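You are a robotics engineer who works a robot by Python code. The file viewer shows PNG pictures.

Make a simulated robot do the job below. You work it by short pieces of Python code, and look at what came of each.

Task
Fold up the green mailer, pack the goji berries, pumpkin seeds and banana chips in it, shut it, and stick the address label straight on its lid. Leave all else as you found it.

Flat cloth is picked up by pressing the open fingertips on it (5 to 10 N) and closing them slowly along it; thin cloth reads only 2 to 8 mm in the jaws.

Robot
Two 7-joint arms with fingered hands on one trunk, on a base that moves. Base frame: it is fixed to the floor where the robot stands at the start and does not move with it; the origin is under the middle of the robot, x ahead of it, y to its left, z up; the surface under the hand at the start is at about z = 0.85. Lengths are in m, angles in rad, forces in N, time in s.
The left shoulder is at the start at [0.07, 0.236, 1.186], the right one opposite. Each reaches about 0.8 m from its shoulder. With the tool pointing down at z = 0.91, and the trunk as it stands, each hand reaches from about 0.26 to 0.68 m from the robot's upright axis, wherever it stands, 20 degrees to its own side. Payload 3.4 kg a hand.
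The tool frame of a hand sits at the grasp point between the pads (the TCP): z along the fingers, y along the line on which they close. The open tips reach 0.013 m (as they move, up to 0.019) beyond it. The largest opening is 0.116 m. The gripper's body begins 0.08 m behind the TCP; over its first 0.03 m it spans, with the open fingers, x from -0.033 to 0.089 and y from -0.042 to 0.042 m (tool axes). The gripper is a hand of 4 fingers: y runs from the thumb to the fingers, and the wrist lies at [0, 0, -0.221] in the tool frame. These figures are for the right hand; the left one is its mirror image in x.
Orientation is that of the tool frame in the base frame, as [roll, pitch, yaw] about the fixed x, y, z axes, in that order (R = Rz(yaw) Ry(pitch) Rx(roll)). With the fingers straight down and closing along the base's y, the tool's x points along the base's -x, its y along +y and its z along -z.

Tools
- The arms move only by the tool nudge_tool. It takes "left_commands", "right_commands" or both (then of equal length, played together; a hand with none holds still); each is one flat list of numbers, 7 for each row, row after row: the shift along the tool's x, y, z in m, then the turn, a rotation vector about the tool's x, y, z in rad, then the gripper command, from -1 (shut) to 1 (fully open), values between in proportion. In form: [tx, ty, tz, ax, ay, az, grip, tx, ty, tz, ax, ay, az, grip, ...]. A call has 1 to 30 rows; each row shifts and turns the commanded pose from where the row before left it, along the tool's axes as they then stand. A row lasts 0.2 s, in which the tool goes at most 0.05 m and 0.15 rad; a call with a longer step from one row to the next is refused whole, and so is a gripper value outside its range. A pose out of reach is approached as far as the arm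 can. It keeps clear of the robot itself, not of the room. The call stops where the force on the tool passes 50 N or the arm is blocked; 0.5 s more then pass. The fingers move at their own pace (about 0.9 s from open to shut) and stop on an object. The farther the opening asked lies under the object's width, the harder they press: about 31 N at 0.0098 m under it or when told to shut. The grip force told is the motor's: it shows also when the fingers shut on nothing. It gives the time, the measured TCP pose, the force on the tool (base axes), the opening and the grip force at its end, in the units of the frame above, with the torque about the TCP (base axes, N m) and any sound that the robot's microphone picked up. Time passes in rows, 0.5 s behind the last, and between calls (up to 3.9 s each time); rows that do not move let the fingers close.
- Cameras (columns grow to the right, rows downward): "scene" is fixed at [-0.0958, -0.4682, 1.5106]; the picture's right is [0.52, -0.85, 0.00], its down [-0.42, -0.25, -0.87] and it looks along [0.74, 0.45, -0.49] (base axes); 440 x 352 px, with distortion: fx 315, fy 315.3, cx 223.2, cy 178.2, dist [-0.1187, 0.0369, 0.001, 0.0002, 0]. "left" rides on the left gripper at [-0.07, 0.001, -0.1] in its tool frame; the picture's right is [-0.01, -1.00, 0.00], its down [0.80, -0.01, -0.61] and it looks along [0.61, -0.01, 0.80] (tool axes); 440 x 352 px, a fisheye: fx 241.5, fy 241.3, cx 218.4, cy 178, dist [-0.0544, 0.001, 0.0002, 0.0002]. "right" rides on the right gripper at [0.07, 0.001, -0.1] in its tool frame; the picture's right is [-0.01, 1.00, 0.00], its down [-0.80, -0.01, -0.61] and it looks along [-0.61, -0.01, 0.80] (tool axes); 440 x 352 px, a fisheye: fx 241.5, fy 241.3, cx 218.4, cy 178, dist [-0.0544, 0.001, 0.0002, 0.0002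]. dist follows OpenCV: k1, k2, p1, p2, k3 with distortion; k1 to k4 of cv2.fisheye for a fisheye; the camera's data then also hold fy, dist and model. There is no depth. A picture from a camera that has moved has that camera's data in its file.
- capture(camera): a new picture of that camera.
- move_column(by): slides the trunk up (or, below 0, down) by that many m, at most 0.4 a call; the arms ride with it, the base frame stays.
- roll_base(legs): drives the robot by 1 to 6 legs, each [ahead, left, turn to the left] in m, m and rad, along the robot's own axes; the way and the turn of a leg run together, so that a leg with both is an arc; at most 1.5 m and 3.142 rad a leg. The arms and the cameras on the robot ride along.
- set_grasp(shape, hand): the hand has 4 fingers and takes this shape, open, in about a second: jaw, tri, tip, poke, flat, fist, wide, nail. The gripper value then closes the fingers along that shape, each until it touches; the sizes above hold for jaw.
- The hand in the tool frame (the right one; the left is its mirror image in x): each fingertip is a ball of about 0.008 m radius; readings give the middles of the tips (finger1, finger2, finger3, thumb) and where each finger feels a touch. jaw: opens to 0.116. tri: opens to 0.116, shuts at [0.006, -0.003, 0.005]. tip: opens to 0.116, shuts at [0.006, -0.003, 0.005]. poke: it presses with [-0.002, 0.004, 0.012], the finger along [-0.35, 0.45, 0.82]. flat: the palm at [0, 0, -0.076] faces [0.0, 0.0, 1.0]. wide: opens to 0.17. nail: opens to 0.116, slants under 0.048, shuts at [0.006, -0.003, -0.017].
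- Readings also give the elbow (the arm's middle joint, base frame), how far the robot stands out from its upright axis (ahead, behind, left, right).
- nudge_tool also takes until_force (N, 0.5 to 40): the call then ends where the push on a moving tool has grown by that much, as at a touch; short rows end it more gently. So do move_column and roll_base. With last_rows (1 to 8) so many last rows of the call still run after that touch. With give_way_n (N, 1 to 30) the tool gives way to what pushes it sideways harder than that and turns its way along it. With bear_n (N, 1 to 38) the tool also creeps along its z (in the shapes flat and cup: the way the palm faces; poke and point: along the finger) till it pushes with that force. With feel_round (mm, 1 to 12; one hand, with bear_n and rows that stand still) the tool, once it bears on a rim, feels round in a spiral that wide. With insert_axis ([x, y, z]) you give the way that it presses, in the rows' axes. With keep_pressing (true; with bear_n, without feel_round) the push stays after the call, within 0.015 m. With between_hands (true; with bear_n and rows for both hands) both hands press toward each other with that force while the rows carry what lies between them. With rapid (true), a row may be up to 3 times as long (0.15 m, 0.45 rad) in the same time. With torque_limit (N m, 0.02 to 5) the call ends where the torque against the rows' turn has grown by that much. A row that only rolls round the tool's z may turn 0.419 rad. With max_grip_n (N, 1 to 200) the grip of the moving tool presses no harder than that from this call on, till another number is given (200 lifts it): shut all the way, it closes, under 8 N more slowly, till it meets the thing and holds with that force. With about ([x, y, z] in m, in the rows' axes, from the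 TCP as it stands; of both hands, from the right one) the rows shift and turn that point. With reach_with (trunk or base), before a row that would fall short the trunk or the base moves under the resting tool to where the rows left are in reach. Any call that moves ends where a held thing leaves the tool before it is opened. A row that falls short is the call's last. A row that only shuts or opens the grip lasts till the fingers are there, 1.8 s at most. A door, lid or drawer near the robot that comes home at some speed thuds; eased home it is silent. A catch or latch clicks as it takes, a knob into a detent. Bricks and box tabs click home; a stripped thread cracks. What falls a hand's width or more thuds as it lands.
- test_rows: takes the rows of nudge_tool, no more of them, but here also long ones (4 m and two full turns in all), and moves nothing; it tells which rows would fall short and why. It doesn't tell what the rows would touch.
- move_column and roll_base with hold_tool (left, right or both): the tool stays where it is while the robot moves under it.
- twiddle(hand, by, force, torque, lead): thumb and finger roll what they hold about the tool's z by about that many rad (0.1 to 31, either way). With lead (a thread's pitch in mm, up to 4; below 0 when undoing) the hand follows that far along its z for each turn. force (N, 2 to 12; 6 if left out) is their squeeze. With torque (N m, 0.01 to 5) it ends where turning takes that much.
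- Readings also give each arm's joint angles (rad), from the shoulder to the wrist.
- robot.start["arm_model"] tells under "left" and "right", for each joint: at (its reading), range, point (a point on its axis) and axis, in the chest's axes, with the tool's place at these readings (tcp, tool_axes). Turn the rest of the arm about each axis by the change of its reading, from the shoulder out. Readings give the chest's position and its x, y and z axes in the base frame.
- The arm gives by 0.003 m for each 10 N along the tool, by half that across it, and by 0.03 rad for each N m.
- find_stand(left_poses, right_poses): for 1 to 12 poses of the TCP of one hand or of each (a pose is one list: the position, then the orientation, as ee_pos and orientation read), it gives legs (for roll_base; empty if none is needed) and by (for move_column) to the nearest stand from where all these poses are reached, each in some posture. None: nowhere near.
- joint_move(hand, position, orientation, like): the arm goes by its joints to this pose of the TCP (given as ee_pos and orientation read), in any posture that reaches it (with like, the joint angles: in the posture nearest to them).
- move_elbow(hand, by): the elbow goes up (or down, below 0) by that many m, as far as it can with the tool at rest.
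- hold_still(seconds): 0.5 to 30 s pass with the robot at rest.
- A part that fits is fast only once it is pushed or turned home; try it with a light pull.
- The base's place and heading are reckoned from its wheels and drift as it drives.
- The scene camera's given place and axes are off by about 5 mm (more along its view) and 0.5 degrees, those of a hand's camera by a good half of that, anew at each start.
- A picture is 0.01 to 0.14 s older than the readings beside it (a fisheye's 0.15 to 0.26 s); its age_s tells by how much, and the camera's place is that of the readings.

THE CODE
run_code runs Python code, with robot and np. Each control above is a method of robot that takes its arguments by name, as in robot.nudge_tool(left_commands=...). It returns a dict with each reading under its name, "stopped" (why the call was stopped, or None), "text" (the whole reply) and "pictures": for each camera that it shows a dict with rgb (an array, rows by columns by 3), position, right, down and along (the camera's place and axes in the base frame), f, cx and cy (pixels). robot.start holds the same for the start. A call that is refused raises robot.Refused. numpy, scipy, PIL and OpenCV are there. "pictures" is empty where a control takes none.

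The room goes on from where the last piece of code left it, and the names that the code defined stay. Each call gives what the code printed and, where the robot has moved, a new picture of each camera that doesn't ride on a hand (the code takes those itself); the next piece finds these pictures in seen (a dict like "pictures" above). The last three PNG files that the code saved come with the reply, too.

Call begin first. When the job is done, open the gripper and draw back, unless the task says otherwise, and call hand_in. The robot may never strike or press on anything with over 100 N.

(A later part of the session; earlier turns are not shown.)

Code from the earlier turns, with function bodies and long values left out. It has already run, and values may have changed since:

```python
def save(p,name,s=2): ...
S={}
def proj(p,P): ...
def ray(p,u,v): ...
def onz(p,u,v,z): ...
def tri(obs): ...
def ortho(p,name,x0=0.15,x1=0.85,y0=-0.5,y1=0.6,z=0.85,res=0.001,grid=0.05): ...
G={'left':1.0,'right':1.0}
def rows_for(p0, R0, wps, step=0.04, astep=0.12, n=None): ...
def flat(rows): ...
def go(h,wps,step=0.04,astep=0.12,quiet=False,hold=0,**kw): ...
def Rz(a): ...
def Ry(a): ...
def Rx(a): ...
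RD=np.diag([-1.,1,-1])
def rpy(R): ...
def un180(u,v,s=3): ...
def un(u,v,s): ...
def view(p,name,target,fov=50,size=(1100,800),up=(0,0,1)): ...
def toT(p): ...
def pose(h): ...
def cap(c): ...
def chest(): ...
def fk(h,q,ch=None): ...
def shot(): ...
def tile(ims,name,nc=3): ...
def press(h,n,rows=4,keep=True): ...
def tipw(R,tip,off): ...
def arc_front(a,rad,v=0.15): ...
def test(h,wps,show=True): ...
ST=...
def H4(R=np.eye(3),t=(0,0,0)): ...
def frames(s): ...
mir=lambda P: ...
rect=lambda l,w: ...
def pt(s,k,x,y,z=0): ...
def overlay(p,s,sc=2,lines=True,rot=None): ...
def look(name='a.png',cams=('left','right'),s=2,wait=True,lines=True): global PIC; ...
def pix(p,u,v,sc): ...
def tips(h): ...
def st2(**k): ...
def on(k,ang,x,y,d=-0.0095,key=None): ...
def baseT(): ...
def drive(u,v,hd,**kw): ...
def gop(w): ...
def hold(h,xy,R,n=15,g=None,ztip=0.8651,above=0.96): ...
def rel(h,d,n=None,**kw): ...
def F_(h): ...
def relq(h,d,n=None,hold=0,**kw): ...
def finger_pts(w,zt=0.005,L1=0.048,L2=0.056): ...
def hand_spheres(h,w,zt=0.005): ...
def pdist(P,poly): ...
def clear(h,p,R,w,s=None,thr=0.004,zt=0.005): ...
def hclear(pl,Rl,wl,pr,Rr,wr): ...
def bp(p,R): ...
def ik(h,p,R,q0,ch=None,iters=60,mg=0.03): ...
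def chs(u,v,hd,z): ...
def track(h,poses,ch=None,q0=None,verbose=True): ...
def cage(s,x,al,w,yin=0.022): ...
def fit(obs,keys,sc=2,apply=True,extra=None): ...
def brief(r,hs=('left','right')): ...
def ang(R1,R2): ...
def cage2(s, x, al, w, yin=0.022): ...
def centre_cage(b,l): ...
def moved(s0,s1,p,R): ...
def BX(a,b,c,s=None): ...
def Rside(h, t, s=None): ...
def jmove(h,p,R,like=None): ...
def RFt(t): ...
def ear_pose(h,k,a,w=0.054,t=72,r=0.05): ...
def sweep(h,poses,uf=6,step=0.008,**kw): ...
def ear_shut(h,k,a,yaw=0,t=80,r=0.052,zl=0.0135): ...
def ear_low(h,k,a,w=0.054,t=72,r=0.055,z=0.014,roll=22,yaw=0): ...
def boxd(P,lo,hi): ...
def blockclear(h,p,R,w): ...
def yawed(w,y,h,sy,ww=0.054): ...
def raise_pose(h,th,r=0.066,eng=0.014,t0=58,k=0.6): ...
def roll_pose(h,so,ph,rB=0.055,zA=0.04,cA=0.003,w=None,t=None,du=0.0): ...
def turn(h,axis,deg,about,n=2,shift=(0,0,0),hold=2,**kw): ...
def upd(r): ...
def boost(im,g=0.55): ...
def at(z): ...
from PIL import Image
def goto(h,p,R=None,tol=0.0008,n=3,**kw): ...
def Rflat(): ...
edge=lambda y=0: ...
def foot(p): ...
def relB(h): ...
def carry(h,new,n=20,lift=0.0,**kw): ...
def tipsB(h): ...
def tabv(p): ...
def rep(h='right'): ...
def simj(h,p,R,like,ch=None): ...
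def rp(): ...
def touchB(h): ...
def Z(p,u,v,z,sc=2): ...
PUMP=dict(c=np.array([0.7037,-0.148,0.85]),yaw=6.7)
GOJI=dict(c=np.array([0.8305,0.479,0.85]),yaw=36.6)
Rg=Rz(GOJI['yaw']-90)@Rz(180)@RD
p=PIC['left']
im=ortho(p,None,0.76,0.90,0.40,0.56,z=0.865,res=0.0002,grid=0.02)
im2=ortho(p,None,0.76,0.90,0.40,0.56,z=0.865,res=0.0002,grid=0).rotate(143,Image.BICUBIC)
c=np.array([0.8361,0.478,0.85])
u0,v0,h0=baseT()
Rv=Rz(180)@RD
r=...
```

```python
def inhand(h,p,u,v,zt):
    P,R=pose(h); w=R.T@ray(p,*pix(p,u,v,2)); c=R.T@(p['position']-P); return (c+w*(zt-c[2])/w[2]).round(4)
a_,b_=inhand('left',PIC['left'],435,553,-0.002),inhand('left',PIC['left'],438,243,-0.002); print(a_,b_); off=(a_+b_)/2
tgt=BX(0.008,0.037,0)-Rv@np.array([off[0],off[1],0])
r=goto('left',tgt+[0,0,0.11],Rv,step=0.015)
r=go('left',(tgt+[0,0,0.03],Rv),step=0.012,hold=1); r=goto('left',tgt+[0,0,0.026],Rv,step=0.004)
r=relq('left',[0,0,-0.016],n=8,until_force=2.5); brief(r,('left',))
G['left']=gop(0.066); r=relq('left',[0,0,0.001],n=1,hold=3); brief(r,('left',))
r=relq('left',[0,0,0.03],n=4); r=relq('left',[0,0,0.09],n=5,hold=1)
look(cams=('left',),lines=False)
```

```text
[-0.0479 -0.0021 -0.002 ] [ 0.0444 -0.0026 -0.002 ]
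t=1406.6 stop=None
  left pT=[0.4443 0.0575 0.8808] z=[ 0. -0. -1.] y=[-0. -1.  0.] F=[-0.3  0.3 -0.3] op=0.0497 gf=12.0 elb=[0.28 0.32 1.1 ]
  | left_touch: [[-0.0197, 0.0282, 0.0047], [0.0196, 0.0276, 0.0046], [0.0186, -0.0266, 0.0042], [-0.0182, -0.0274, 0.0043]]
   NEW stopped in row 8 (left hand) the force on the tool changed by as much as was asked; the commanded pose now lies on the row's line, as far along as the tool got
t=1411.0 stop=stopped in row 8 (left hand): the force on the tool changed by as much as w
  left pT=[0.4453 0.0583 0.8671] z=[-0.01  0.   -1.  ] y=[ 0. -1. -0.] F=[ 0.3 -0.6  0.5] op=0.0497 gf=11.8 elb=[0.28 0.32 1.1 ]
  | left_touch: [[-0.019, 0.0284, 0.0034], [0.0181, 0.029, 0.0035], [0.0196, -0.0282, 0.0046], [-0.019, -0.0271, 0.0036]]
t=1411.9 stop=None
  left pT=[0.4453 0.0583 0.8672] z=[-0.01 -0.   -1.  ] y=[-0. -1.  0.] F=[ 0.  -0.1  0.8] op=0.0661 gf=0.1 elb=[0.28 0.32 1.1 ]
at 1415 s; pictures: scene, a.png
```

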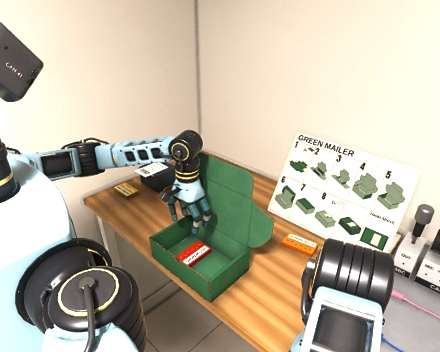

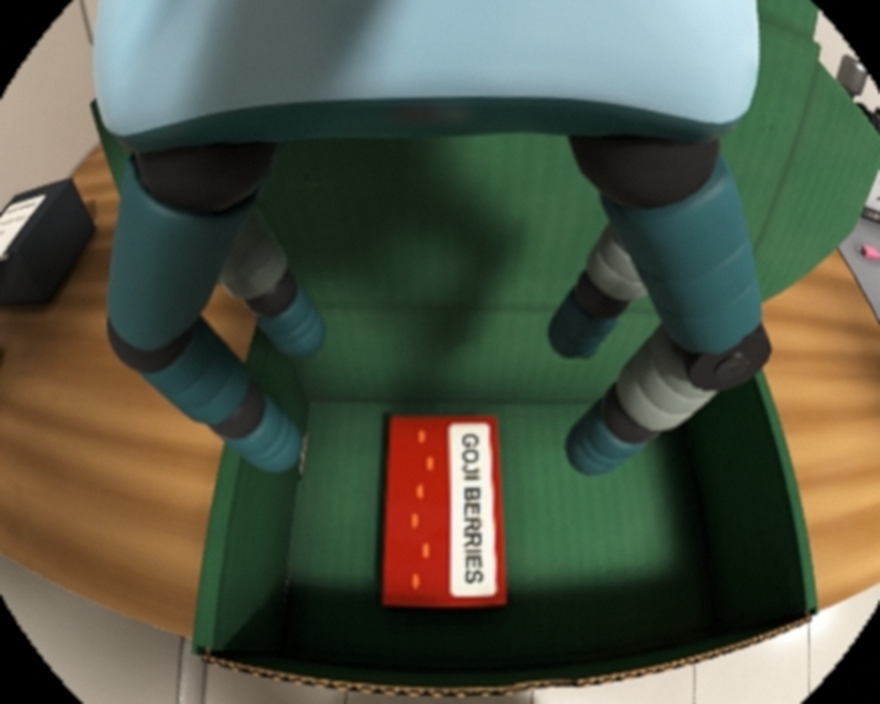

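```python
r=go('left',[(np.array([0.42,0.18,1.02]),Rv),(np.array([0.27,0.33,1.03]),Rz(-30)@Rv)],step=0.03)
drive(0.11,-0.07,0)
Rk=Rz(90+PUMP['yaw'])@RD
W=[(np.array([0.50,-0.36,1.03]),Rz(80)@RD,gop(0.08)),(np.array([0.68,-0.26,0.99]),Rk),(PUMP['c']+[0,0,0.085],Rk)]
track('right',[w[:2] for w in W]+[(PUMP['c']+[0,0,0.015],Rk)]); test('right',W)
print(pt(ST,'dR',0.068,0.10),pt(ST,'dR',0.068,-0.10),pt(ST,'L',0.15,-0.109),pt(ST,'T',0.07,-0.109))
```

```text
t=1418.5 stop=None
  left pT=[0.2712 0.3295 1.0312] z=[ 0.  0. -1.] y=[-0.5  -0.87 -0.  ] F=[-0.   0.7 -0.3] op=0.0663 gf=0.0 elb=[0.02 0.51 1.25]
t=1420.3 stop=None
  left pT=[0.4029 0.2622 1.0309] z=[ 0.  0. -1.] y=[-0.5  -0.86 -0.  ] F=[ 0.   0.  -0.6] op=0.0663 gf=0.1 elb=[0.16 0.44 1.25]
  right pT=[ 0.3595 -0.4959  1.0592] z=[-0. -0. -1.] y=[-0.86  0.51  0.  ] F=[ 0.2 -0.5  0.8] op=0.0495 gf=0.1 elb=[ 0.07 -0.55  1.23]
(np.float64(0.10838835864569688), np.float64(-0.06406476184371394), np.float64(-0.7196630519042753)) [0.347, 0.263, 0.576, 0.55]
   right 0 [ 1.48  1.3  -1.36  2.14 -1.52  1.69  1.  ] elb [ 0.27 -0.56  1.21] wr [ 0.5  -0.36  1.25]
   right 0 [ 1.48  0.55 -1.44  1.23 -1.67  1.62  0.55] elb [ 0.42 -0.43  1.2 ] wr [ 0.68 -0.26  1.21]
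   right 0 [ 1.42  0.13 -1.49  0.82 -1.72  1.51  0.56] elb [ 0.45 -0.32  1.18] wr [ 0.7  -0.15  1.16]
   right 0 [ 1.31  0.06 -1.53  0.66 -1.76  1.39  0.49] elb [ 0.44 -0.29  1.15] wr [ 0.7  -0.15  1.09]
every row is in reach
[ 0.5298 -0.152   1.0275] [ 0.4951 -0.152   0.8306] [ 0.5388 -0.084   1.0767] [ 0.551  -0.084   1.1457]
at 1420 s; pictures: scene
```

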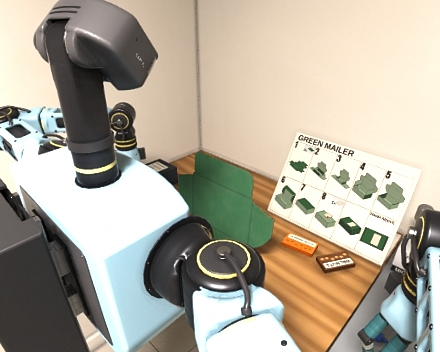

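```python
r=go('right',W,step=0.03)
look(cams=('right',),lines=False); p=PIC['right']
ortho(p,'b.png',0.64,0.77,-0.23,-0.07,z=0.866,res=0.0002,grid=0.02)
```

```text
t=1424.9 stop=None
  right pT=[ 0.7043 -0.1449  0.9367] z=[-0. -0. -1.] y=[-0.99 -0.11  0.  ] F=[ 0.2 -0.8 -0.1] op=0.0804 gf=0.1 elb=[ 0.45 -0.32  1.18]
at 1425 s; pictures: scene, a.png, b.png
```

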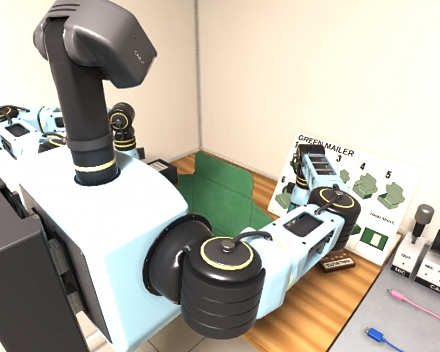

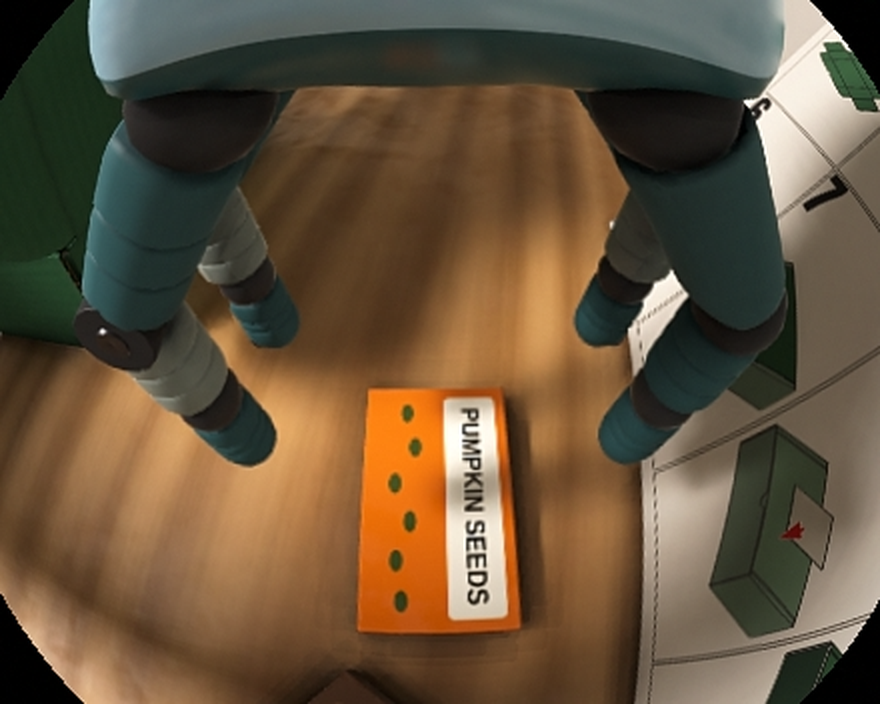

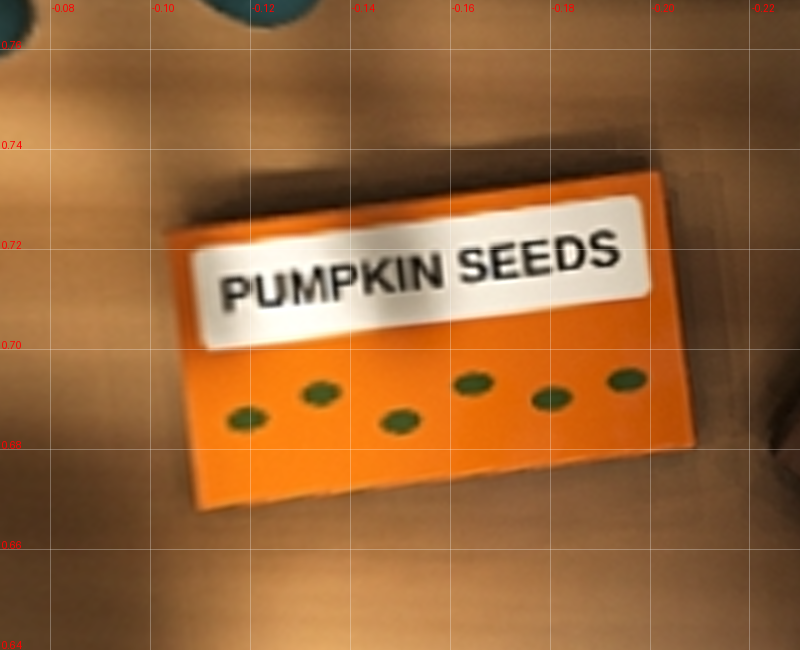

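```python
c=np.array([0.702,-0.1557,0.85])
r=goto('right',c+[0,0,0.04],Rk,step=0.012)
r=go('right',(c+[0,0,0.0145],Rk,gop(0.078)),step=0.005,until_force=4)
r=upd(robot.nudge_tool(right_commands=[0,0,0,0,0,0,-1]*6,max_grip_n=12)); G['right']=-1; brief(r,('right',)); zg=pose('right')[0][2]
r=relq('right',[0,0,0.05],n=5,hold=1); brief(r,('right',))
pk=cap('right')
r=go('right',[(np.array([0.68,-0.27,0.99]),Rk),(np.array([0.54,-0.33,1.01]),Rz(50)@RD)],step=0.025)
drive(-0.02,0.0,0)
r=go('right',[(np.array([0.42,-0.17,1.0]),RD),(BX(-0.008,-0.04,0.135),RD)],step=0.025)
look(cams=('right',),lines=True)
```

```text
t=1431.0 stop=None
  right pT=[ 0.7033 -0.1569  0.8659] z=[ 0.  0. -1.] y=[-0.99 -0.12 -0.  ] F=[ 0.5 -0.5 -0.1] op=0.0791 gf=0.0 elb=[ 0.44 -0.31  1.15]
t=1433.7 stop=None
  right pT=[ 0.7032 -0.1566  0.8656] z=[ 0.  0. -1.] y=[-0.99 -0.12 -0.  ] F=[-0.3 -0.4 -0.5] op=0.0514 gf=11.9 elb=[ 0.44 -0.31  1.15]
  | right_touch: [[0.0189, 0.0279, 0.0036], [-0.0204, 0.0275, 0.0051], [-0.0187, -0.029, 0.0043], [0.0177, -0.027, 0.0039]]
t=1435.3 stop=None
  right pT=[ 0.7031 -0.1569  0.9172] z=[ 0.  0. -1.] y=[-0.99 -0.12 -0.  ] F=[ 0.3 -0.9 -0.2] op=0.0514 gf=11.9 elb=[ 0.45 -0.33  1.17]
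  | right_touch: [[0.0188, 0.0285, 0.004], [-0.0194, 0.0281, 0.0054], [-0.0191, -0.0281, 0.0035], [0.0182, -0.0274, 0.0042]]
t=1438.5 stop=None
  right pT=[ 0.5369 -0.3287  1.0084] z=[ 0.  0. -1.] y=[-0.76  0.65  0.  ] F=[-0.1 -0.4 -0.9] op=0.0512 gf=12.2 elb=[ 0.32 -0.54  1.2 ]
  | right_touch: [[0.0191, 0.0278, 0.0043], [-0.0182, 0.0286, 0.0039], [-0.019, -0.0287, 0.004], [0.018, -0.0277, 0.0038]]
t=1440.5 stop=None
  left pT=[0.2696 0.3271 1.0306] z=[ 0.  0. -1.] y=[-0.49 -0.87 -0.  ] F=[ 0.1 -0.1  0.1] op=0.0663 gf=0.1 elb=[0.01 0.5  1.25]
  right pT=[ 0.414  -0.2629  1.0088] z=[-0.  0. -1.] y=[-0.77  0.64  0.  ] F=[ 0.2  0.8 -0.5] op=0.0512 gf=12.0 elb=[ 0.19 -0.47  1.21]
  | right_touch: [[0.0193, 0.028, 0.0044], [-0.0192, 0.0274, 0.005], [-0.0188, -0.0273, 0.0034], [0.0183, -0.0289, 0.0039]]
(np.float64(-0.016836420903292456), np.float64(-0.002556351143168103), np.float64(0.13977364079195986)) [0.5, 0.263, 0.577, 0.54]
t=1444.2 stop=None
  right pT=[ 0.4272 -0.0147  0.9873] z=[ 0. -0. -1.] y=[-0.  1. -0.] F=[0.1 0.6 0.1] op=0.0512 gf=12.1 elb=[ 0.32 -0.3   1.19]
  | right_touch: [[0.0194, 0.0272, 0.0043], [-0.0185, 0.0268, 0.0036], [-0.0189, -0.0292, 0.0035], [0.0176, -0.0289, 0.0043]]
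at 1445 s; pictures: scene, a.png
```

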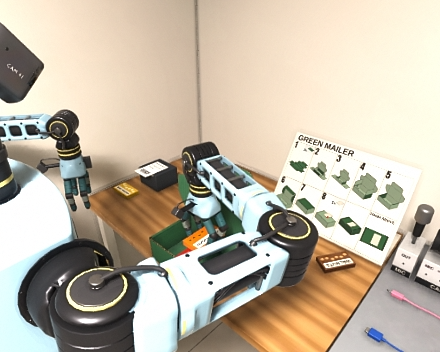

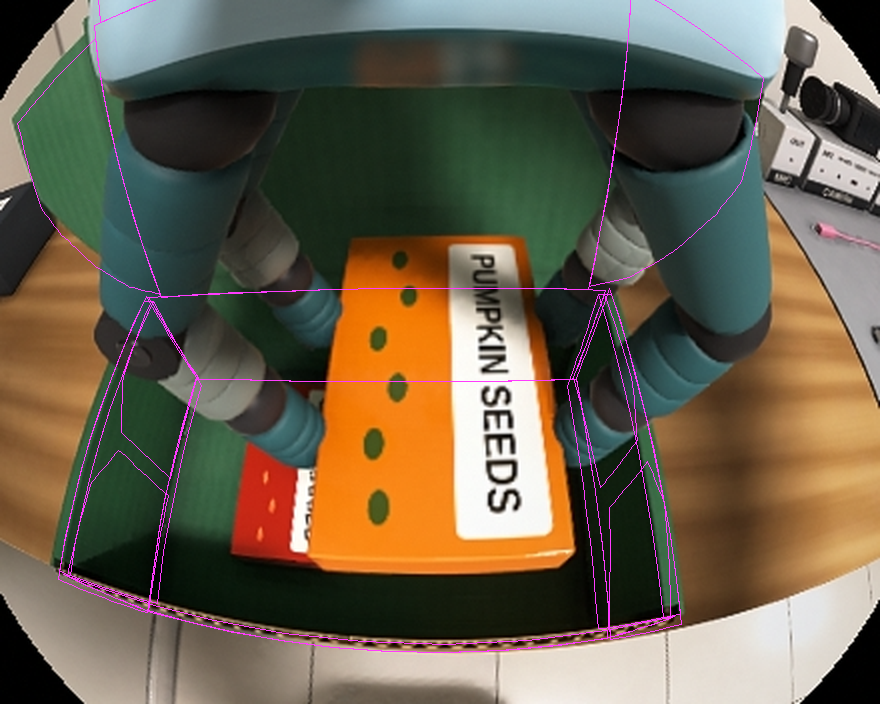

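```python
p=PIC['right']
obs=[(p,'F',0.0775,0.1185,672,613),(p,'F',0.0775,-0.1185,59,566),(p,'sR',0.0775,0.076,606,290) ]
fit(obs[:2],['u','v'],2)
gl=Z(p,232,553,0.869)-BX(0,0,0); print('goji near-left corner',gl.round(4))
a_,b_=inhand('right',p,440,556,-0.001),inhand('right',p,438,238,-0.001); print(a_,b_); off=(a_+b_)/2
vc=min(gl[1]-0.055-0.052,-0.038); print(vc, clear('right',BX(0.006,vc,0.02),RD,0.066,thr=0.02))
```

```text
{'u': 0.4379, 'v': 0.0265} [ 0.7  0.7 -0.5 -1. ]
goji near-left corner [-0.0386  0.0608  0.019 ]
[ 0.0485  0.0014 -0.001 ] [-0.0493  0.0015 -0.001 ]
-0.04618236991166793 {'tipc+:base': 4, 'tipc+:table': 7, 'finc+:base': 19, 'tipc-:base': 4, 'tipc-:iR': 17, 'tipc-:table': 7, 'finc-:base': 19, 'finc-:eBR': 16, 'finc-:eFR': 10, 'finc-:sR': 5, 'finc-:rR': 3, 'finc-:iR': -2, 'tipo+:base': 4, 'tipo+:table': 7, 'fino+:base': 19, 'tipo-:base': 4, 'tipo-:iR': 17, 'tipo-:table': 7, 'fino-:base': 19, 'fino-:eBR': 6, 'fino-:sR': 5, 'fino-:rR': 3, 'fino-:iR': -2}
at 1445 s; pictures: none, as the robot has not moved
```

```python
tgt=BX(0.008,-0.042,0)-RD@np.array([off[0],0,0])
r=goto('right',tgt+[0,0,0.105],RD,step=0.015)
r=go('right',(tgt+[0,0,0.05],RD),step=0.01,hold=1,quiet=True); r=goto('right',tgt+[0,0,0.04],RD,step=0.004); print(relB('right'),F_('right'))
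r=relq('right',[0,0,-0.028],n=12,until_force=2.5); brief(r,('right',)); print(relB('right'))
if pose('right')[0][2]<0.871:
    G['right']=gop(0.062); r=relq('right',[0,0,0.001],n=1,hold=3); brief(r,('right',))
    r=relq('right',[0,0,0.03],n=5); r=relq('right',[0,0.008,0.09],n=5,hold=1)
look(cams=('right',),lines=False)
```

```text
[ 0.0066 -0.043   0.0408] [ 0.5245  0.4182 -0.8   ]
   NEW stopped in row 12 (right hand) the force on the tool changed by as much as was asked; the commanded pose now lies on the row's line, as far along as the tool got
t=1454.2 stop=stopped in row 12 (right hand): the force on the tool changed by as much as
  right pT=[ 0.4445 -0.0161  0.8688] z=[-0.  0. -1.] y=[0.01 1.   0.  ] F=[-0.4  0.2  0.8] op=0.0514 gf=12.6 elb=[ 0.31 -0.29  1.14]
  | right_touch: [[0.0187, 0.0264, 0.0042], [-0.0197, 0.0271, 0.0042], [-0.0188, -0.0291, 0.0053], [0.0177, -0.0295, 0.005]]
[ 0.0066 -0.0426  0.0188]
t=1455.4 stop=None
  right pT=[ 0.4461 -0.0175  0.8696] z=[-0.  0. -1.] y=[0.01 1.   0.  ] F=[ 0.2 -0.2  0.9] op=0.0619 gf=0.0 elb=[ 0.31 -0.29  1.14]
  | right_touch: [[0.02, 0.0474, 0.0023], -, -, -]
at 1459 s; pictures: scene, a.png
```

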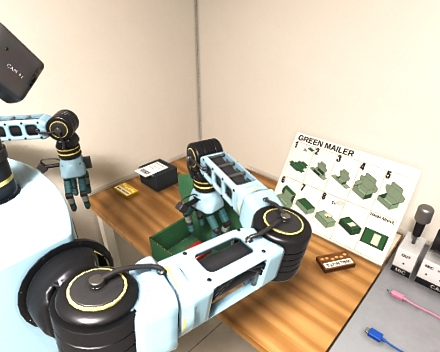

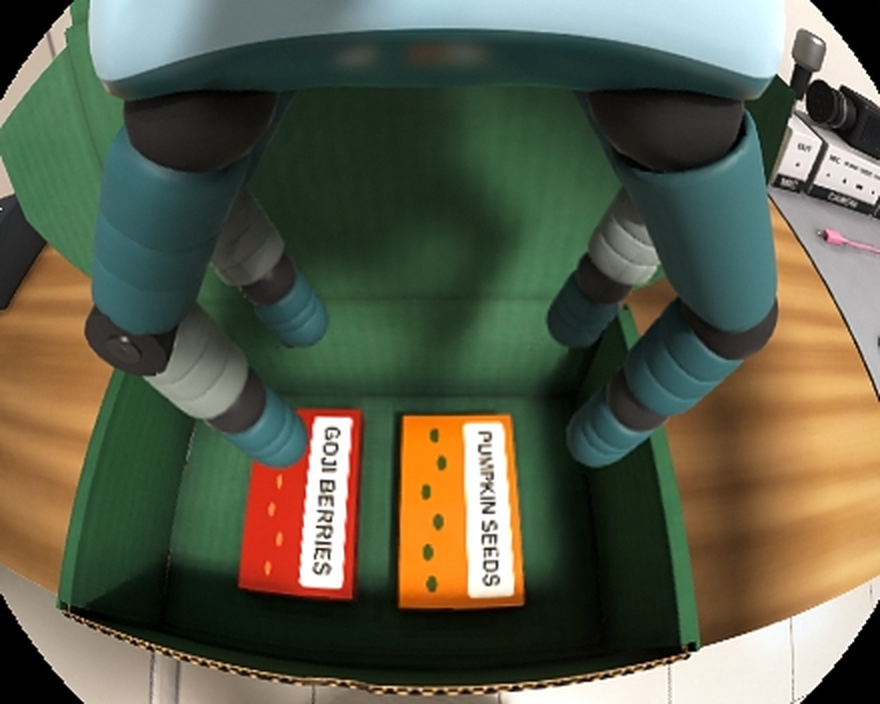

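```python
r=go('right',[(np.array([0.41,-0.16,1.02]),RD),(np.array([0.30,-0.30,1.03]),Rz(30)@RD)],step=0.03)
P0=np.array([0.44,0.36,1.01]); Rbn=Rz(90)@Rv
W=[(P0,Rz(-30)@Rv,1),(P0,Rz(-110)@Rv),(P0,Rz(-190)@Rv),(P0,Rz(-262)@Rv)]
track('left',[w[:2] for w in W]+[(np.array([0.47,0.50,0.97]),Rbn),(np.array([0.487,0.525,0.865]),Rbn),(np.array([0.45,0.525,0.865]),Rbn)])
```

```text
t=1462.1 stop=None
  right pT=[ 0.3042 -0.302   1.0347] z=[-0.  0. -1.] y=[-0.5   0.87  0.  ] F=[-0.6 -0.2  0.3] op=0.0622 gf=0.0 elb=[ 0.08 -0.51  1.22]
   left 0 [ 1.14  1.21 -1.01  1.77 -1.69  1.75  1.55] elb [0.16 0.48 1.18] wr [0.44 0.36 1.23]
   left 0 [ 1.16  1.21 -1.04  1.77 -1.68  1.74  0.15] elb [0.16 0.48 1.18] wr [0.44 0.36 1.23]
   left 0 [ 1.18  1.22 -1.06  1.77 -1.67  1.73 -1.24] elb [0.16 0.48 1.19] wr [0.44 0.36 1.23]
   left 0 [ 1.2   1.22 -1.08  1.77 -1.67  1.73 -2.5 ] elb [0.16 0.48 1.19] wr [0.44 0.36 1.23]
   left 18 [ 1.67  1.26 -1.78  1.37 -1.57  1.45 -2.97] elb [0.16 0.48 1.22] wr [0.46 0.48 1.19]
   left 35 [ 1.38  1.17 -1.73  1.2  -1.64  1.19 -2.97] elb [0.19 0.47 1.21] wr [0.47 0.5  1.09]
   left 26 [ 1.55  1.26 -1.98  1.34 -1.57  1.14 -2.97] elb [0.16 0.48 1.2 ] wr [0.44 0.5  1.09]
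at 1462 s; pictures: scene
```

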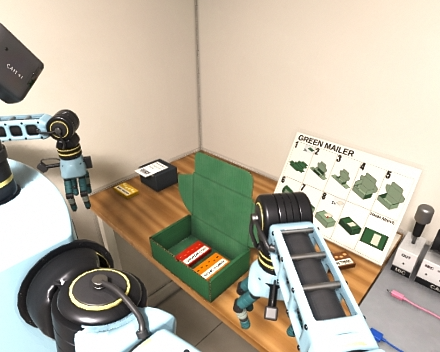

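```python
for b in ((0.08,-0.05,0),(0.12,-0.08,0),(0.14,-0.03,0)):
    print(b); track('left',[(np.array([0.42,0.36,1.0]),Rv),(np.array([0.46,0.48,0.98]),Rz(45)@Rv),(np.array([0.47,0.52,0.96]),Rbn),(np.array([0.487,0.525,0.865]),Rbn),(np.array([0.45,0.525,0.865]),Rbn)],chs(*b,1.218))
```

```text
(0.08, -0.05, 0)
   left 0 [ 1.05  1.75 -1.09  2.16 -1.51  1.5   1.99] elb [0.13 0.46 1.24] wr [0.42 0.36 1.22]
   left 0 [ 1.02  1.65 -1.11  1.67 -1.54  1.48  2.38] elb [0.16 0.46 1.23] wr [0.46 0.48 1.2 ]
   left 8 [ 1.02  1.57 -1.14  1.43 -1.53  1.46  2.97] elb [0.18 0.46 1.22] wr [0.47 0.53 1.18]
   left 1 [ 0.98  1.41 -1.31  1.26 -1.55  1.24  2.97] elb [0.21 0.45 1.19] wr [0.49 0.53 1.09]
   left 3 [ 1.09  1.55 -1.51  1.41 -1.5   1.17  2.97] elb [0.18 0.46 1.2 ] wr [0.45 0.53 1.09]
(0.12, -0.08, 0)
   left 0 [ 1.06  1.96 -1.16  2.21 -1.46  1.41  1.86] elb [0.12 0.42 1.27] wr [0.42 0.36 1.22]
   left 0 [ 1.01  1.79 -1.17  1.7  -1.47  1.41  2.27] elb [0.16 0.43 1.25] wr [0.46 0.48 1.2 ]
   left 0 [ 0.99  1.71 -1.19  1.49 -1.48  1.39  2.93] elb [0.18 0.43 1.23] wr [0.47 0.52 1.18]
   left 0 [ 0.9   1.53 -1.3   1.3  -1.48  1.18  2.89] elb [0.22 0.43 1.2 ] wr [0.49 0.52 1.09]
   left 0 [ 0.85  1.66 -1.34  1.43 -1.43  1.1   2.89] elb [0.19 0.43 1.22] wr [0.45 0.52 1.09]
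(0.14, -0.03, 0)
   left 0 [ 1.07  1.98 -1.15  2.4  -1.47  1.4   2.03] elb [0.14 0.47 1.27] wr [0.42 0.36 1.22]
   left 0 [ 1.02  1.89 -1.2   1.94 -1.47  1.37  2.43] elb [0.16 0.47 1.26] wr [0.46 0.48 1.2 ]
   left 0 [ 0.09  2.09 -0.68  1.76 -1.08  0.98  2.97] elb [0.22 0.45 1.34] wr [0.47 0.52 1.18]
   left 0 [-0.44  1.95 -0.37  1.59 -1.09  0.79  2.97] elb [0.27 0.46 1.29] wr [0.49 0.52 1.09]
   left 0 [-0.25  2.01 -0.64  1.71 -1.07  0.7   2.94] elb [0.25 0.46 1.31] wr [0.45 0.52 1.09]
at 1462 s; pictures: none, as the robot has not moved
```

```python
Pm=np.array([0.50,0.34,1.20]); Rm=Rz(-12)@Ry(-75)@Rv
track('left',[(np.array([0.42,0.34,1.06]),Rv),(Pm,Rm)])
q=np.array(S['left_joint angles'])
for p_,R_ in [(np.array([0.42,0.34,1.06]),Rv),(np.array([0.48,0.33,1.1]),Ry(-40)@Rv),(np.array([0.58,0.31,1.17]),Rz(-12)@Ry(-78)@Rv)]:
    q,e,pts=ik('left',p_,R_,q); print(q.round(2),round(e,4),np.round(pts[3],2),np.round(pts[5],2))
qf=q.copy(); qf[4]+=np.pi; qf[5]*=-1; qf[6]-=np.pi; print(qf.round(2))
track('left',[(np.array([0.48,0.33,1.1]),Ry(-40)@Rv),(np.array([0.42,0.36,1.0]),Rv),(np.array([0.46,0.48,0.98]),Rz(45)@Rv),(np.array([0.47,0.52,0.96]),Rbn),(np.array([0.487,0.525,0.865]),Rbn),(np.array([0.45,0.525,0.865]),Rbn)],q0=qf)
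```

```text
left 0 [ 1.2   1.21 -0.94  1.86 -1.62  1.88  2.17] elb [0.16 0.48 1.19] wr [0.42 0.34 1.28]
   left 0 [ 1.14  1.84 -1.05  2.3  -2.2   0.38  2.39] elb [0.01 0.5  1.25] wr [0.29 0.38 1.26]
[ 1.18  1.21 -0.91  1.86 -1.62  1.89  2.17] 0.0 [0.17 0.48 1.19] [0.42 0.34 1.28]
[ 1.04  1.5  -0.85  2.22 -1.94  1.22  2.32] 0.0 [0.09 0.5  1.21] [0.34 0.33 1.27]
[ 0.93  1.46 -0.91  2.08 -2.57  0.46  2.56] 0.0002 [0.1 0.5 1.2] [0.37 0.36 1.22]
[ 0.93  1.46 -0.91  2.08  0.57 -0.46 -0.58]
   left 0 [ 1.07  1.5  -0.88  2.22  1.2  -1.22 -0.82] elb [0.09 0.5  1.21] wr [0.34 0.33 1.27]
   left 0 [ 1.06  1.28 -0.97  1.86  1.46 -1.71 -1.04] elb [0.15 0.49 1.18] wr [0.42 0.36 1.22]
   left 0 [ 1.07  1.23 -0.97  1.39  1.39 -1.67 -0.69] elb [0.16 0.48 1.18] wr [0.46 0.48 1.2 ]
   left 0 [ 1.07  1.17 -0.96  1.18  1.34 -1.63 -0.06] elb [0.17 0.47 1.17] wr [0.47 0.52 1.18]
   left 0 [ 0.98  1.01 -1.01  0.92  1.3  -1.43 -0.16] elb [0.2  0.45 1.14] wr [0.49 0.52 1.09]
   left 0 [ 0.86  1.18 -0.99  1.17  1.37 -1.39 -0.07] elb [0.16 0.48 1.15] wr [0.45 0.52 1.09]
at 1462 s; pictures: none, as the robot has not moved
```

```python
Pf=np.array([0.62,0.36,1.24]); Rf=Rz(-12)@Ry(-85)@Rv
W=[(np.array([0.42,0.35,1.06]),Rv,gop(0.02)),(np.array([0.53,0.36,1.13]),Ry(-45)@Rv),(Pf,Rf)]
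track('left',[w[:2] for w in W])
r=go('left',W,step=0.035); q=np.array(S['left_joint angles']); print(q)
qf=q.copy(); qf[4]+=np.pi; qf[5]*=-1; qf[6]-=np.pi
q1=simj('left',*pose('left'),qf)
```

```text
left 0 [ 1.19  1.23 -0.93  1.85 -1.61  1.87  2.14] elb [0.16 0.48 1.19] wr [0.42 0.35 1.28]
   left 0 [ 1.11  1.42 -0.86  2.02 -1.96  1.18  2.19] elb [0.11 0.5  1.21] wr [0.37 0.36 1.29]
   left 0 [ 1.03  1.39 -0.85  1.83 -2.2   0.35  2.15] elb [0.12 0.5  1.2 ] wr [0.4  0.41 1.26]
t=1467.5 stop=None
  left pT=[0.6186 0.3564 1.2407] z=[ 0.97 -0.2  -0.09] y=[-0.21 -0.98 -0.  ] F=[-0.2  0.1  0. ] op=0.0196 gf=0.1 elb=[0.12 0.5  1.2 ]
[ 1.066  1.401 -0.881  1.864 -2.25   0.367  2.21 ]
target [ 1.07  1.39 -0.89  1.85  0.9  -0.36 -0.95] err 0.0001
   [0.616 0.355 1.243] z [ 0.97 -0.21 -0.09] elb [0.12 0.5  1.2 ] wr [0.4  0.4  1.26]
   [0.604 0.315 1.254] z [ 0.92 -0.39 -0.04] elb [0.12 0.5  1.2 ] wr [0.4  0.4  1.26]
   [0.597 0.3   1.282] z [ 0.89 -0.45  0.09] elb [0.12 0.5  1.2 ] wr [0.4  0.4  1.26]
   [0.599 0.311 1.306] z [ 0.89 -0.41  0.2 ] elb [0.12 0.5  1.2 ] wr [0.4  0.4  1.26]
   [0.608 0.337 1.309] z [ 0.93 -0.29  0.22] elb [0.12 0.5  1.2 ] wr [0.4  0.4  1.26]
   [0.618 0.358 1.284] z [ 0.97 -0.2   0.11] elb [0.12 0.5  1.2 ] wr [0.4  0.4  1.26]
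   [0.619 0.356 1.241] z [ 0.97 -0.2  -0.09] elb [0.12 0.5  1.2 ] wr [0.4  0.4  1.26]
at 1467 s; pictures: scene
```

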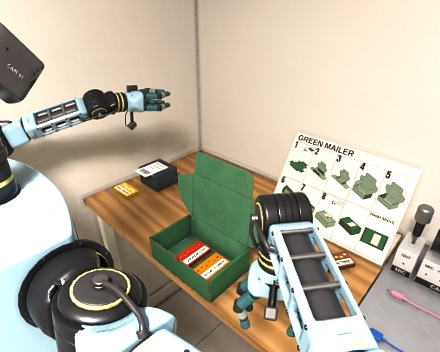

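```python
jmove('left',*pose('left'),like=q1)
Rbn=Rz(90)@Rv
W=[(np.array([0.53,0.36,1.13]),Ry(-45)@Rv),(np.array([0.45,0.38,1.02]),Rv),(np.array([0.46,0.47,0.99]),Rz(50)@Rv,1),(np.array([0.475,0.515,0.96]),Rbn)]
r=go('left',W,step=0.03); print(S['left_joint angles'],S['stands out'])
look(cams=('left',),lines=False); p=PIC['left']
ortho(p,'b.png',0.44,0.62,0.44,0.66,z=0.866,res=0.00025,grid=0.02)
ortho(p,'c.png',0.52,0.70,0.42,0.62,z=0.92,res=0.00025,grid=0.02)
```

```text
t=1471.0 stop=None
  left pT=[0.6196 0.3569 1.2404] z=[ 0.98 -0.2  -0.09] y=[-0.2  -0.98  0.  ] F=[-0.4 -0.9  0.4] op=0.0196 gf=0.1 elb=[0.12 0.5  1.2 ]
  q [1.089, 1.4, -0.904, 1.862, 0.881, -0.367, -0.916]
t=1477.1 stop=None
  left pT=[0.4746 0.5166 0.9602] z=[-0.  0. -1.] y=[ 1. -0. -0.] F=[-0.7 -0.1 -1.7] op=0.1154 gf=0.2 elb=[0.17 0.47 1.17]
[1.056, 1.171, -0.953, 1.203, 1.34, -1.627, -0.037] [0.569, 0.263, 0.567, 0.574]
at 1478 s; pictures: scene, a.png, b.png, c.png
```

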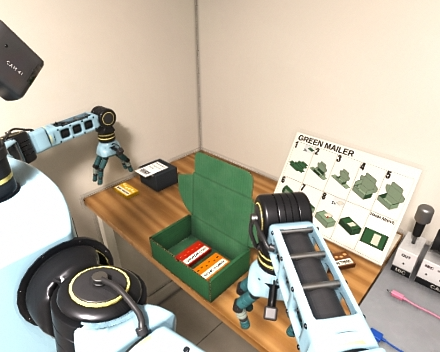

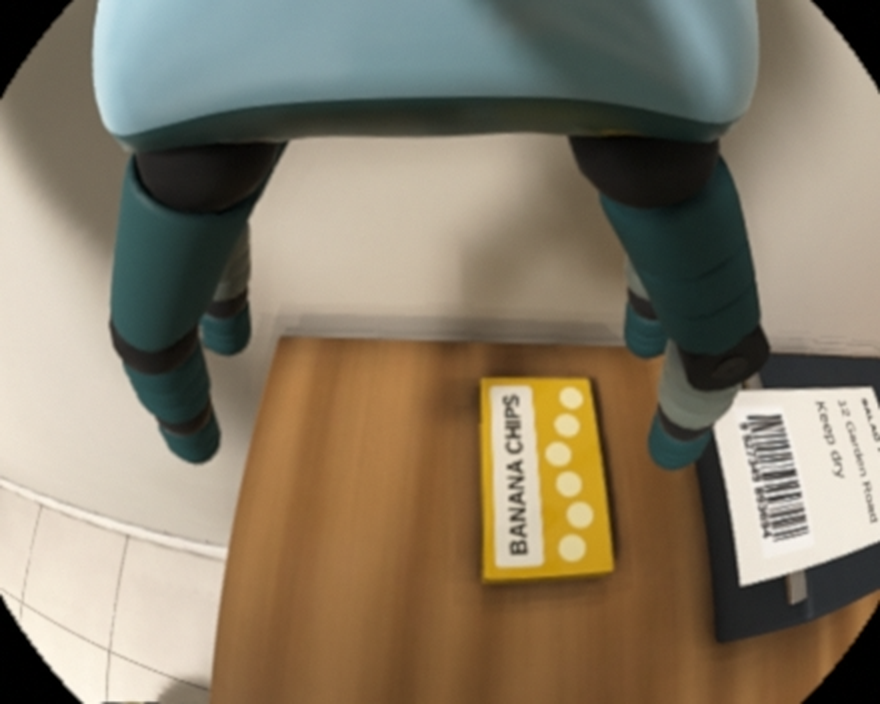

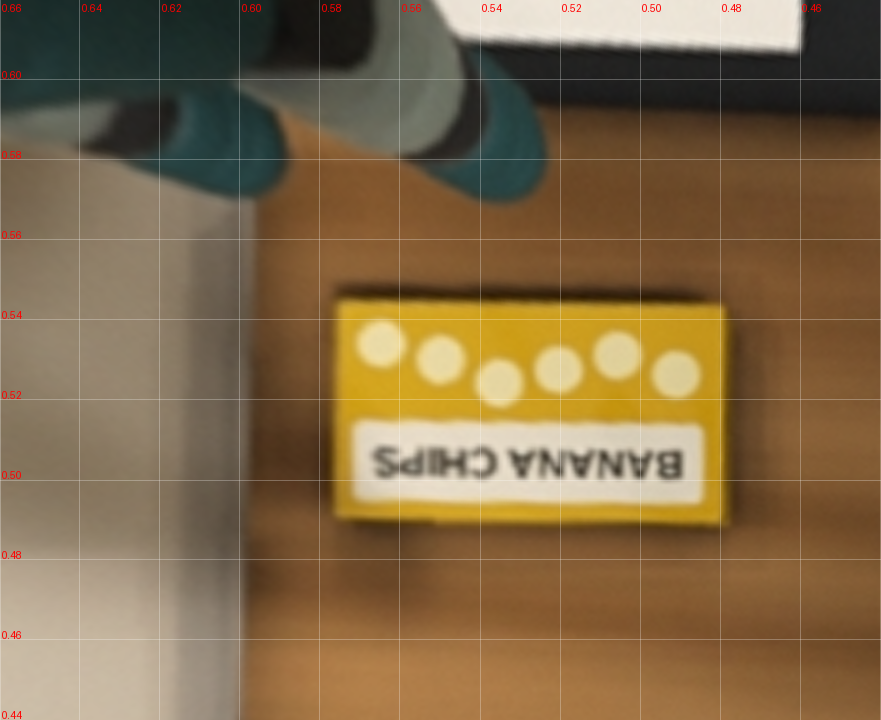

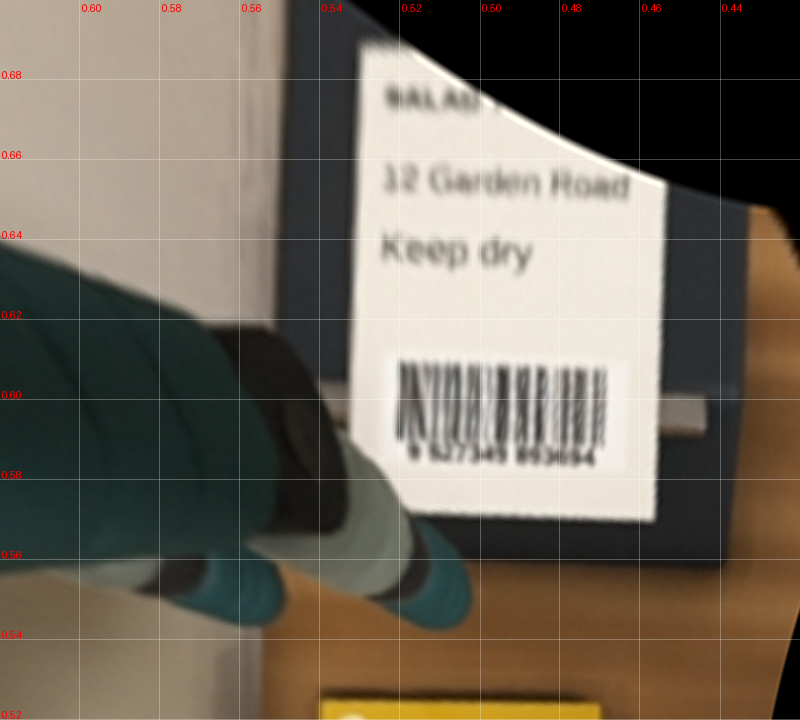

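```python
r=goto('left',[0.484,0.527,0.945],Rbn,step=0.008); r=goto('left',[0.484,0.527,0.925],Rbn,step=0.005); brief(r,('left',))
look(cams=('left',),lines=False); p=PIC['left']
ortho(p,'b.png',0.50,0.62,0.44,0.58,z=0.92,res=0.0002,grid=0.01)
print(Z(p,*[0,0],0.92) if False else '', S['left_fingertips'])
```

```text
t=1482.7 stop=None
  left pT=[0.4836 0.5265 0.9248] z=[ 0.  0. -1.] y=[1. 0. 0.] F=[ 0.6 -0.4  0.2] op=0.1154 gf=0.1 elb=[0.18 0.47 1.16]
 [[-0.0193, 0.0651, 0.0046], [0.0192, 0.0654, 0.0043], [0.0195, -0.0662, 0.0053], [-0.0188, -0.066, 0.0048]]
at 1483 s; pictures: scene, a.png, b.png
```

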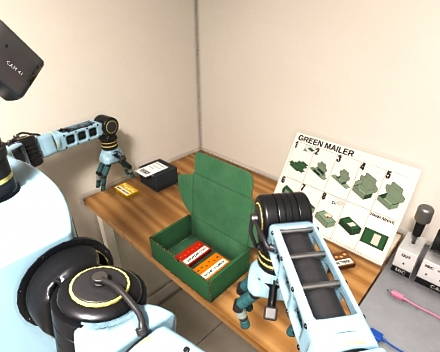

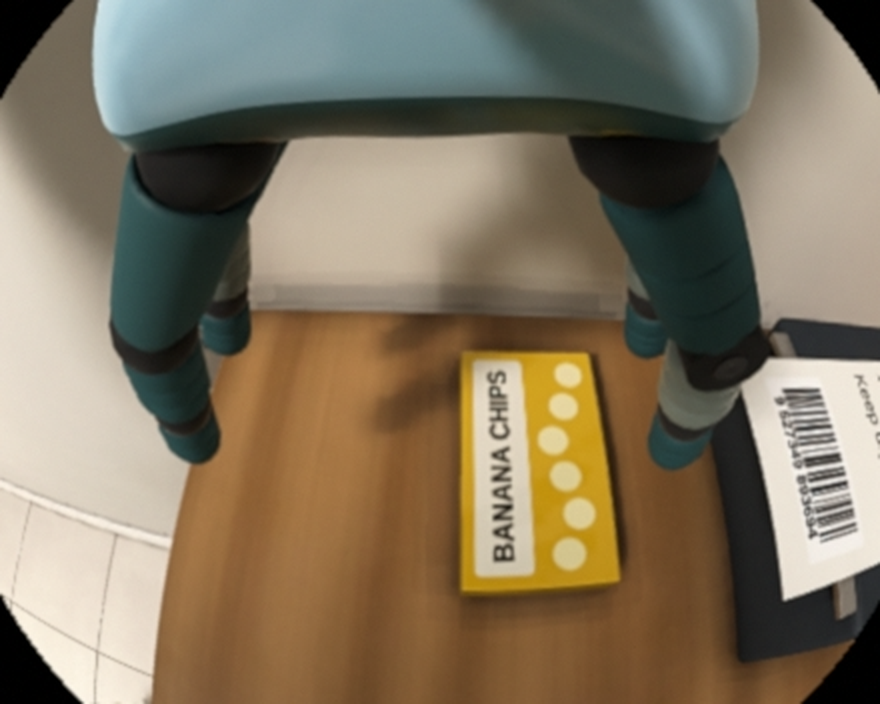

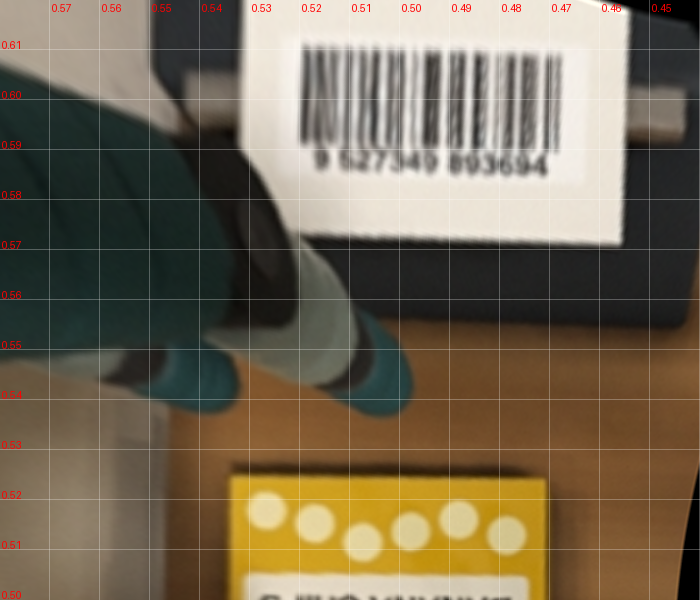

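```python
cs=np.array([Z(p,u,v,0.866) for u,v in [(461,352),(590,353),(620,581),(461,591)]]); print(cs[:,:2].round(4).tolist())
ufar=cs[1:3,0].max()+0.003; ut=min(ufar+0.012,0.561)-0.0653; print(ufar,ut)
r=goto('left',[ut,0.527,0.90],Rbn,step=0.004,tol=0.001); brief(r,('left',))
r=relq('left',[ut-pose('left')[0][0],0,0.8655-pose('left')[0][2]],n=12,until_force=2); brief(r,('left',))
look(cams=('left',),lines=False)
```

```text
[[0.4921, 0.5743], [0.5467, 0.5742], [0.5449, 0.4783], [0.4911, 0.4787]]
0.5497458166942996 0.49570000000000003
t=1486.2 stop=None
  left pT=[0.4974 0.5273 0.9009] z=[ 0.  0. -1.] y=[1. 0. 0.] F=[-0.2  1.2 -0.2] op=0.1154 gf=0.1 elb=[0.2  0.45 1.15]
t=1489.3 stop=None
  left pT=[0.4958 0.5276 0.8661] z=[ 0.  0. -1.] y=[1. 0. 0.] F=[-0.3 -0.5  0. ] op=0.1154 gf=0.0 elb=[0.2  0.45 1.14]
at 1490 s; pictures: scene, a.png
```

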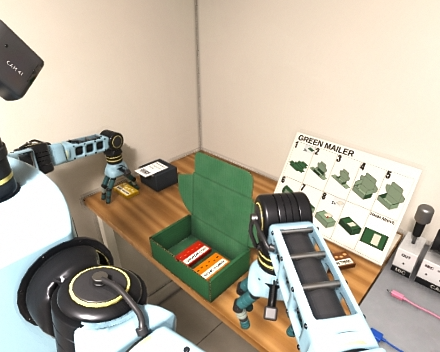

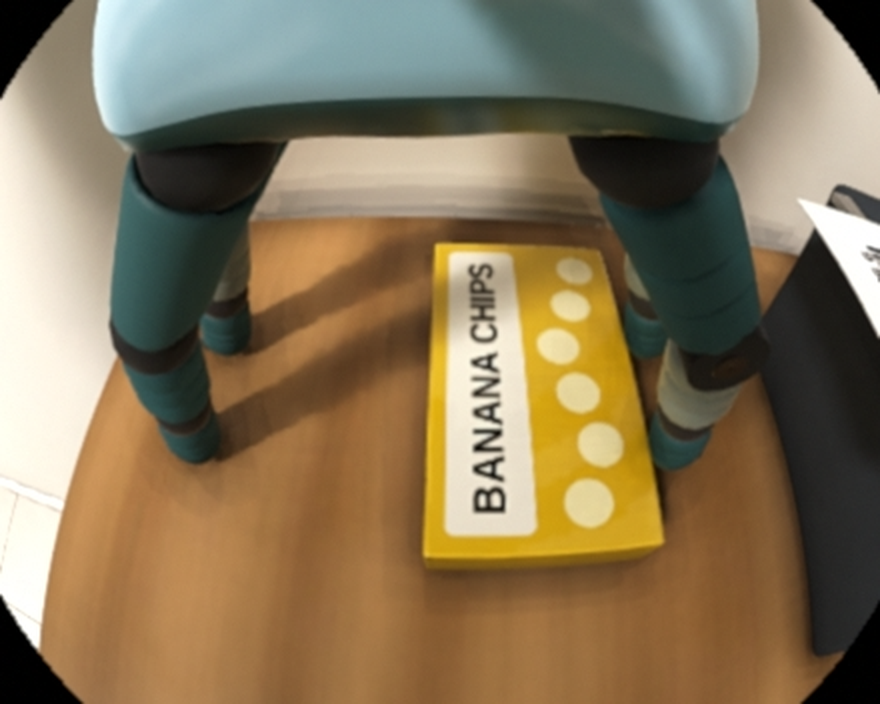

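```python
r=relq('left',[-0.045,0,0],n=9,hold=1); brief(r,('left',))
uc=pose('left')[0][0]+0.0573-0.0275; print(uc)
r=go('left',([uc-0.008,0.527,0.8652],Rbn,gop(0.085)),step=0.006,hold=2,quiet=True)
r=go('left',([uc,0.527,0.8648],Rbn,gop(0.072)),step=0.004,hold=2)
r=upd(robot.nudge_tool(left_commands=[0,0,0,0,0,0,-1]*6,max_grip_n=12)); G['left']=-1; brief(r,('left',)); zg=pose('left')[0][2]
r=relq('left',[-0.005,-0.01,0.03],n=4,hold=1); brief(r,('left',))
look(cams=('left',),lines=False)
```

```text
t=1492.2 stop=None
  left pT=[0.4506 0.5276 0.8651] z=[ 0.  0. -1.] y=[1. 0. 0.] F=[ 0.5 -0.4  0.4] op=0.1154 gf=0.1 elb=[0.15 0.48 1.14]
0.48035054124246496
t=1495.0 stop=None
  left pT=[0.4813 0.5265 0.8652] z=[-0. -0. -1.] y=[ 1.  0. -0.] F=[0.2 0.  0.2] op=0.0729 gf=0.1 elb=[0.19 0.46 1.14]
t=1496.7 stop=None
  left pT=[0.4813 0.5264 0.8649] z=[-0. -0. -1.] y=[ 1.  0. -0.] F=[ 0.5  0.1 -0.4] op=0.0498 gf=12.1 elb=[0.19 0.46 1.14]
  | left_touch: [[-0.0191, 0.0278, 0.0047], [0.0185, 0.0272, 0.0046], [0.0191, -0.0266, 0.0044], [-0.019, -0.0267, 0.0038]]
t=1498.0 stop=None
  left pT=[0.4765 0.5178 0.8931] z=[-0. -0. -1.] y=[ 1.  0. -0.] F=[-0.3 -0.3 -0.6] op=0.0498 gf=12.0 elb=[0.17 0.47 1.15]
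  | left_touch: [[-0.0193, 0.0279, 0.0046], [0.0195, 0.0279, 0.0056], [0.0193, -0.026, 0.0053], [-0.0188, -0.0273, 0.0037]]
at 1499 s; pictures: scene, a.png
```

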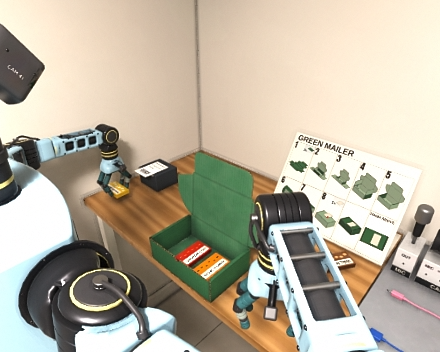

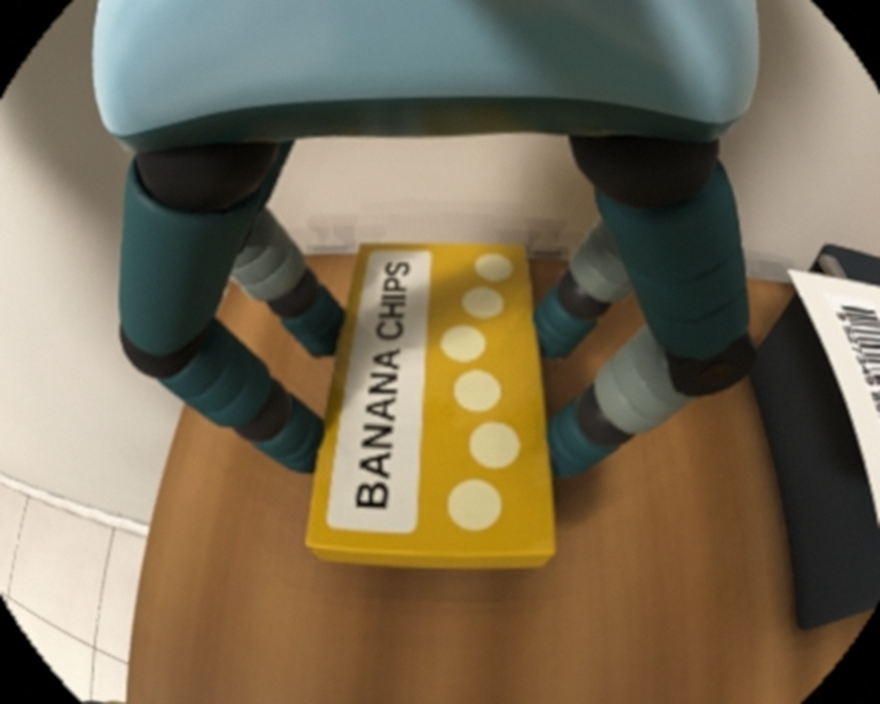

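```python
r=go('left',[(np.array([0.455,0.46,0.97]),Rbn),(np.array([0.43,0.34,1.0]),Rz(30)@Rv),(np.array([0.42,0.20,1.0]),Rv),(BX(0.002,-0.004,0.125),Rv)],step=0.025)
look(cams=('left',),lines=True)
tgt=BX(0.011,-0.004,0)
r=goto('left',tgt+[0,0,0.055],Rv,step=0.012)
r=relq('left',[0,0,-0.026],n=12,until_force=2.5); brief(r,('left',)); print(relB('left'))
if pose('left')[0][2]<0.889:
    G['left']=gop(0.068); r=relq('left',[0,0,0.001],n=1,hold=3); brief(r,('left',))
    r=relq('left',[0,0,0.03],n=5); r=relq('left',[-0.015,0.0,0.085],n=5,hold=1)
look(name='b.png',cams=('left',),lines=False)
```

```text
t=1504.7 stop=None
  left pT=[0.4374 0.0178 0.9782] z=[-0.   -0.01 -1.  ] y=[-0.   -1.    0.01] F=[-0.3 -0.1 -0.8] op=0.0497 gf=12.1 elb=[0.31 0.29 1.14]
  | left_touch: [[-0.0193, 0.0283, 0.0052], [0.0187, 0.028, 0.0051], [0.0186, -0.0272, 0.0054], [-0.0196, -0.0265, 0.0039]]
   NEW stopped in row 12 (left hand) the force on the tool changed by as much as was asked; the commanded pose now lies on the row's line, as far along as the tool got
t=1511.6 stop=stopped in row 12 (left hand): the force on the tool changed by as much as 
  left pT=[0.4496 0.0222 0.8812] z=[-0.  0. -1.] y=[ 0. -1. -0.] F=[-0.4  0.8  0.4] op=0.0497 gf=12.2 elb=[0.3  0.29 1.11]
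  | left_touch: [[-0.0185, 0.0276, 0.0055], [0.0183, 0.0287, 0.0042], [0.0191, -0.0275, 0.0036], [-0.0183, -0.0274, 0.0036]]
[ 0.0118 -0.0043  0.0312]
t=1513.2 stop=None
  left pT=[0.4494 0.0232 0.8828] z=[-0.  0. -1.] y=[ 0. -1. -0.] F=[ 0.5 -0.1  0. ] op=0.0674 gf=0.0 elb=[0.3  0.29 1.11]
at 1517 s; pictures: scene, a.png, b.png
```

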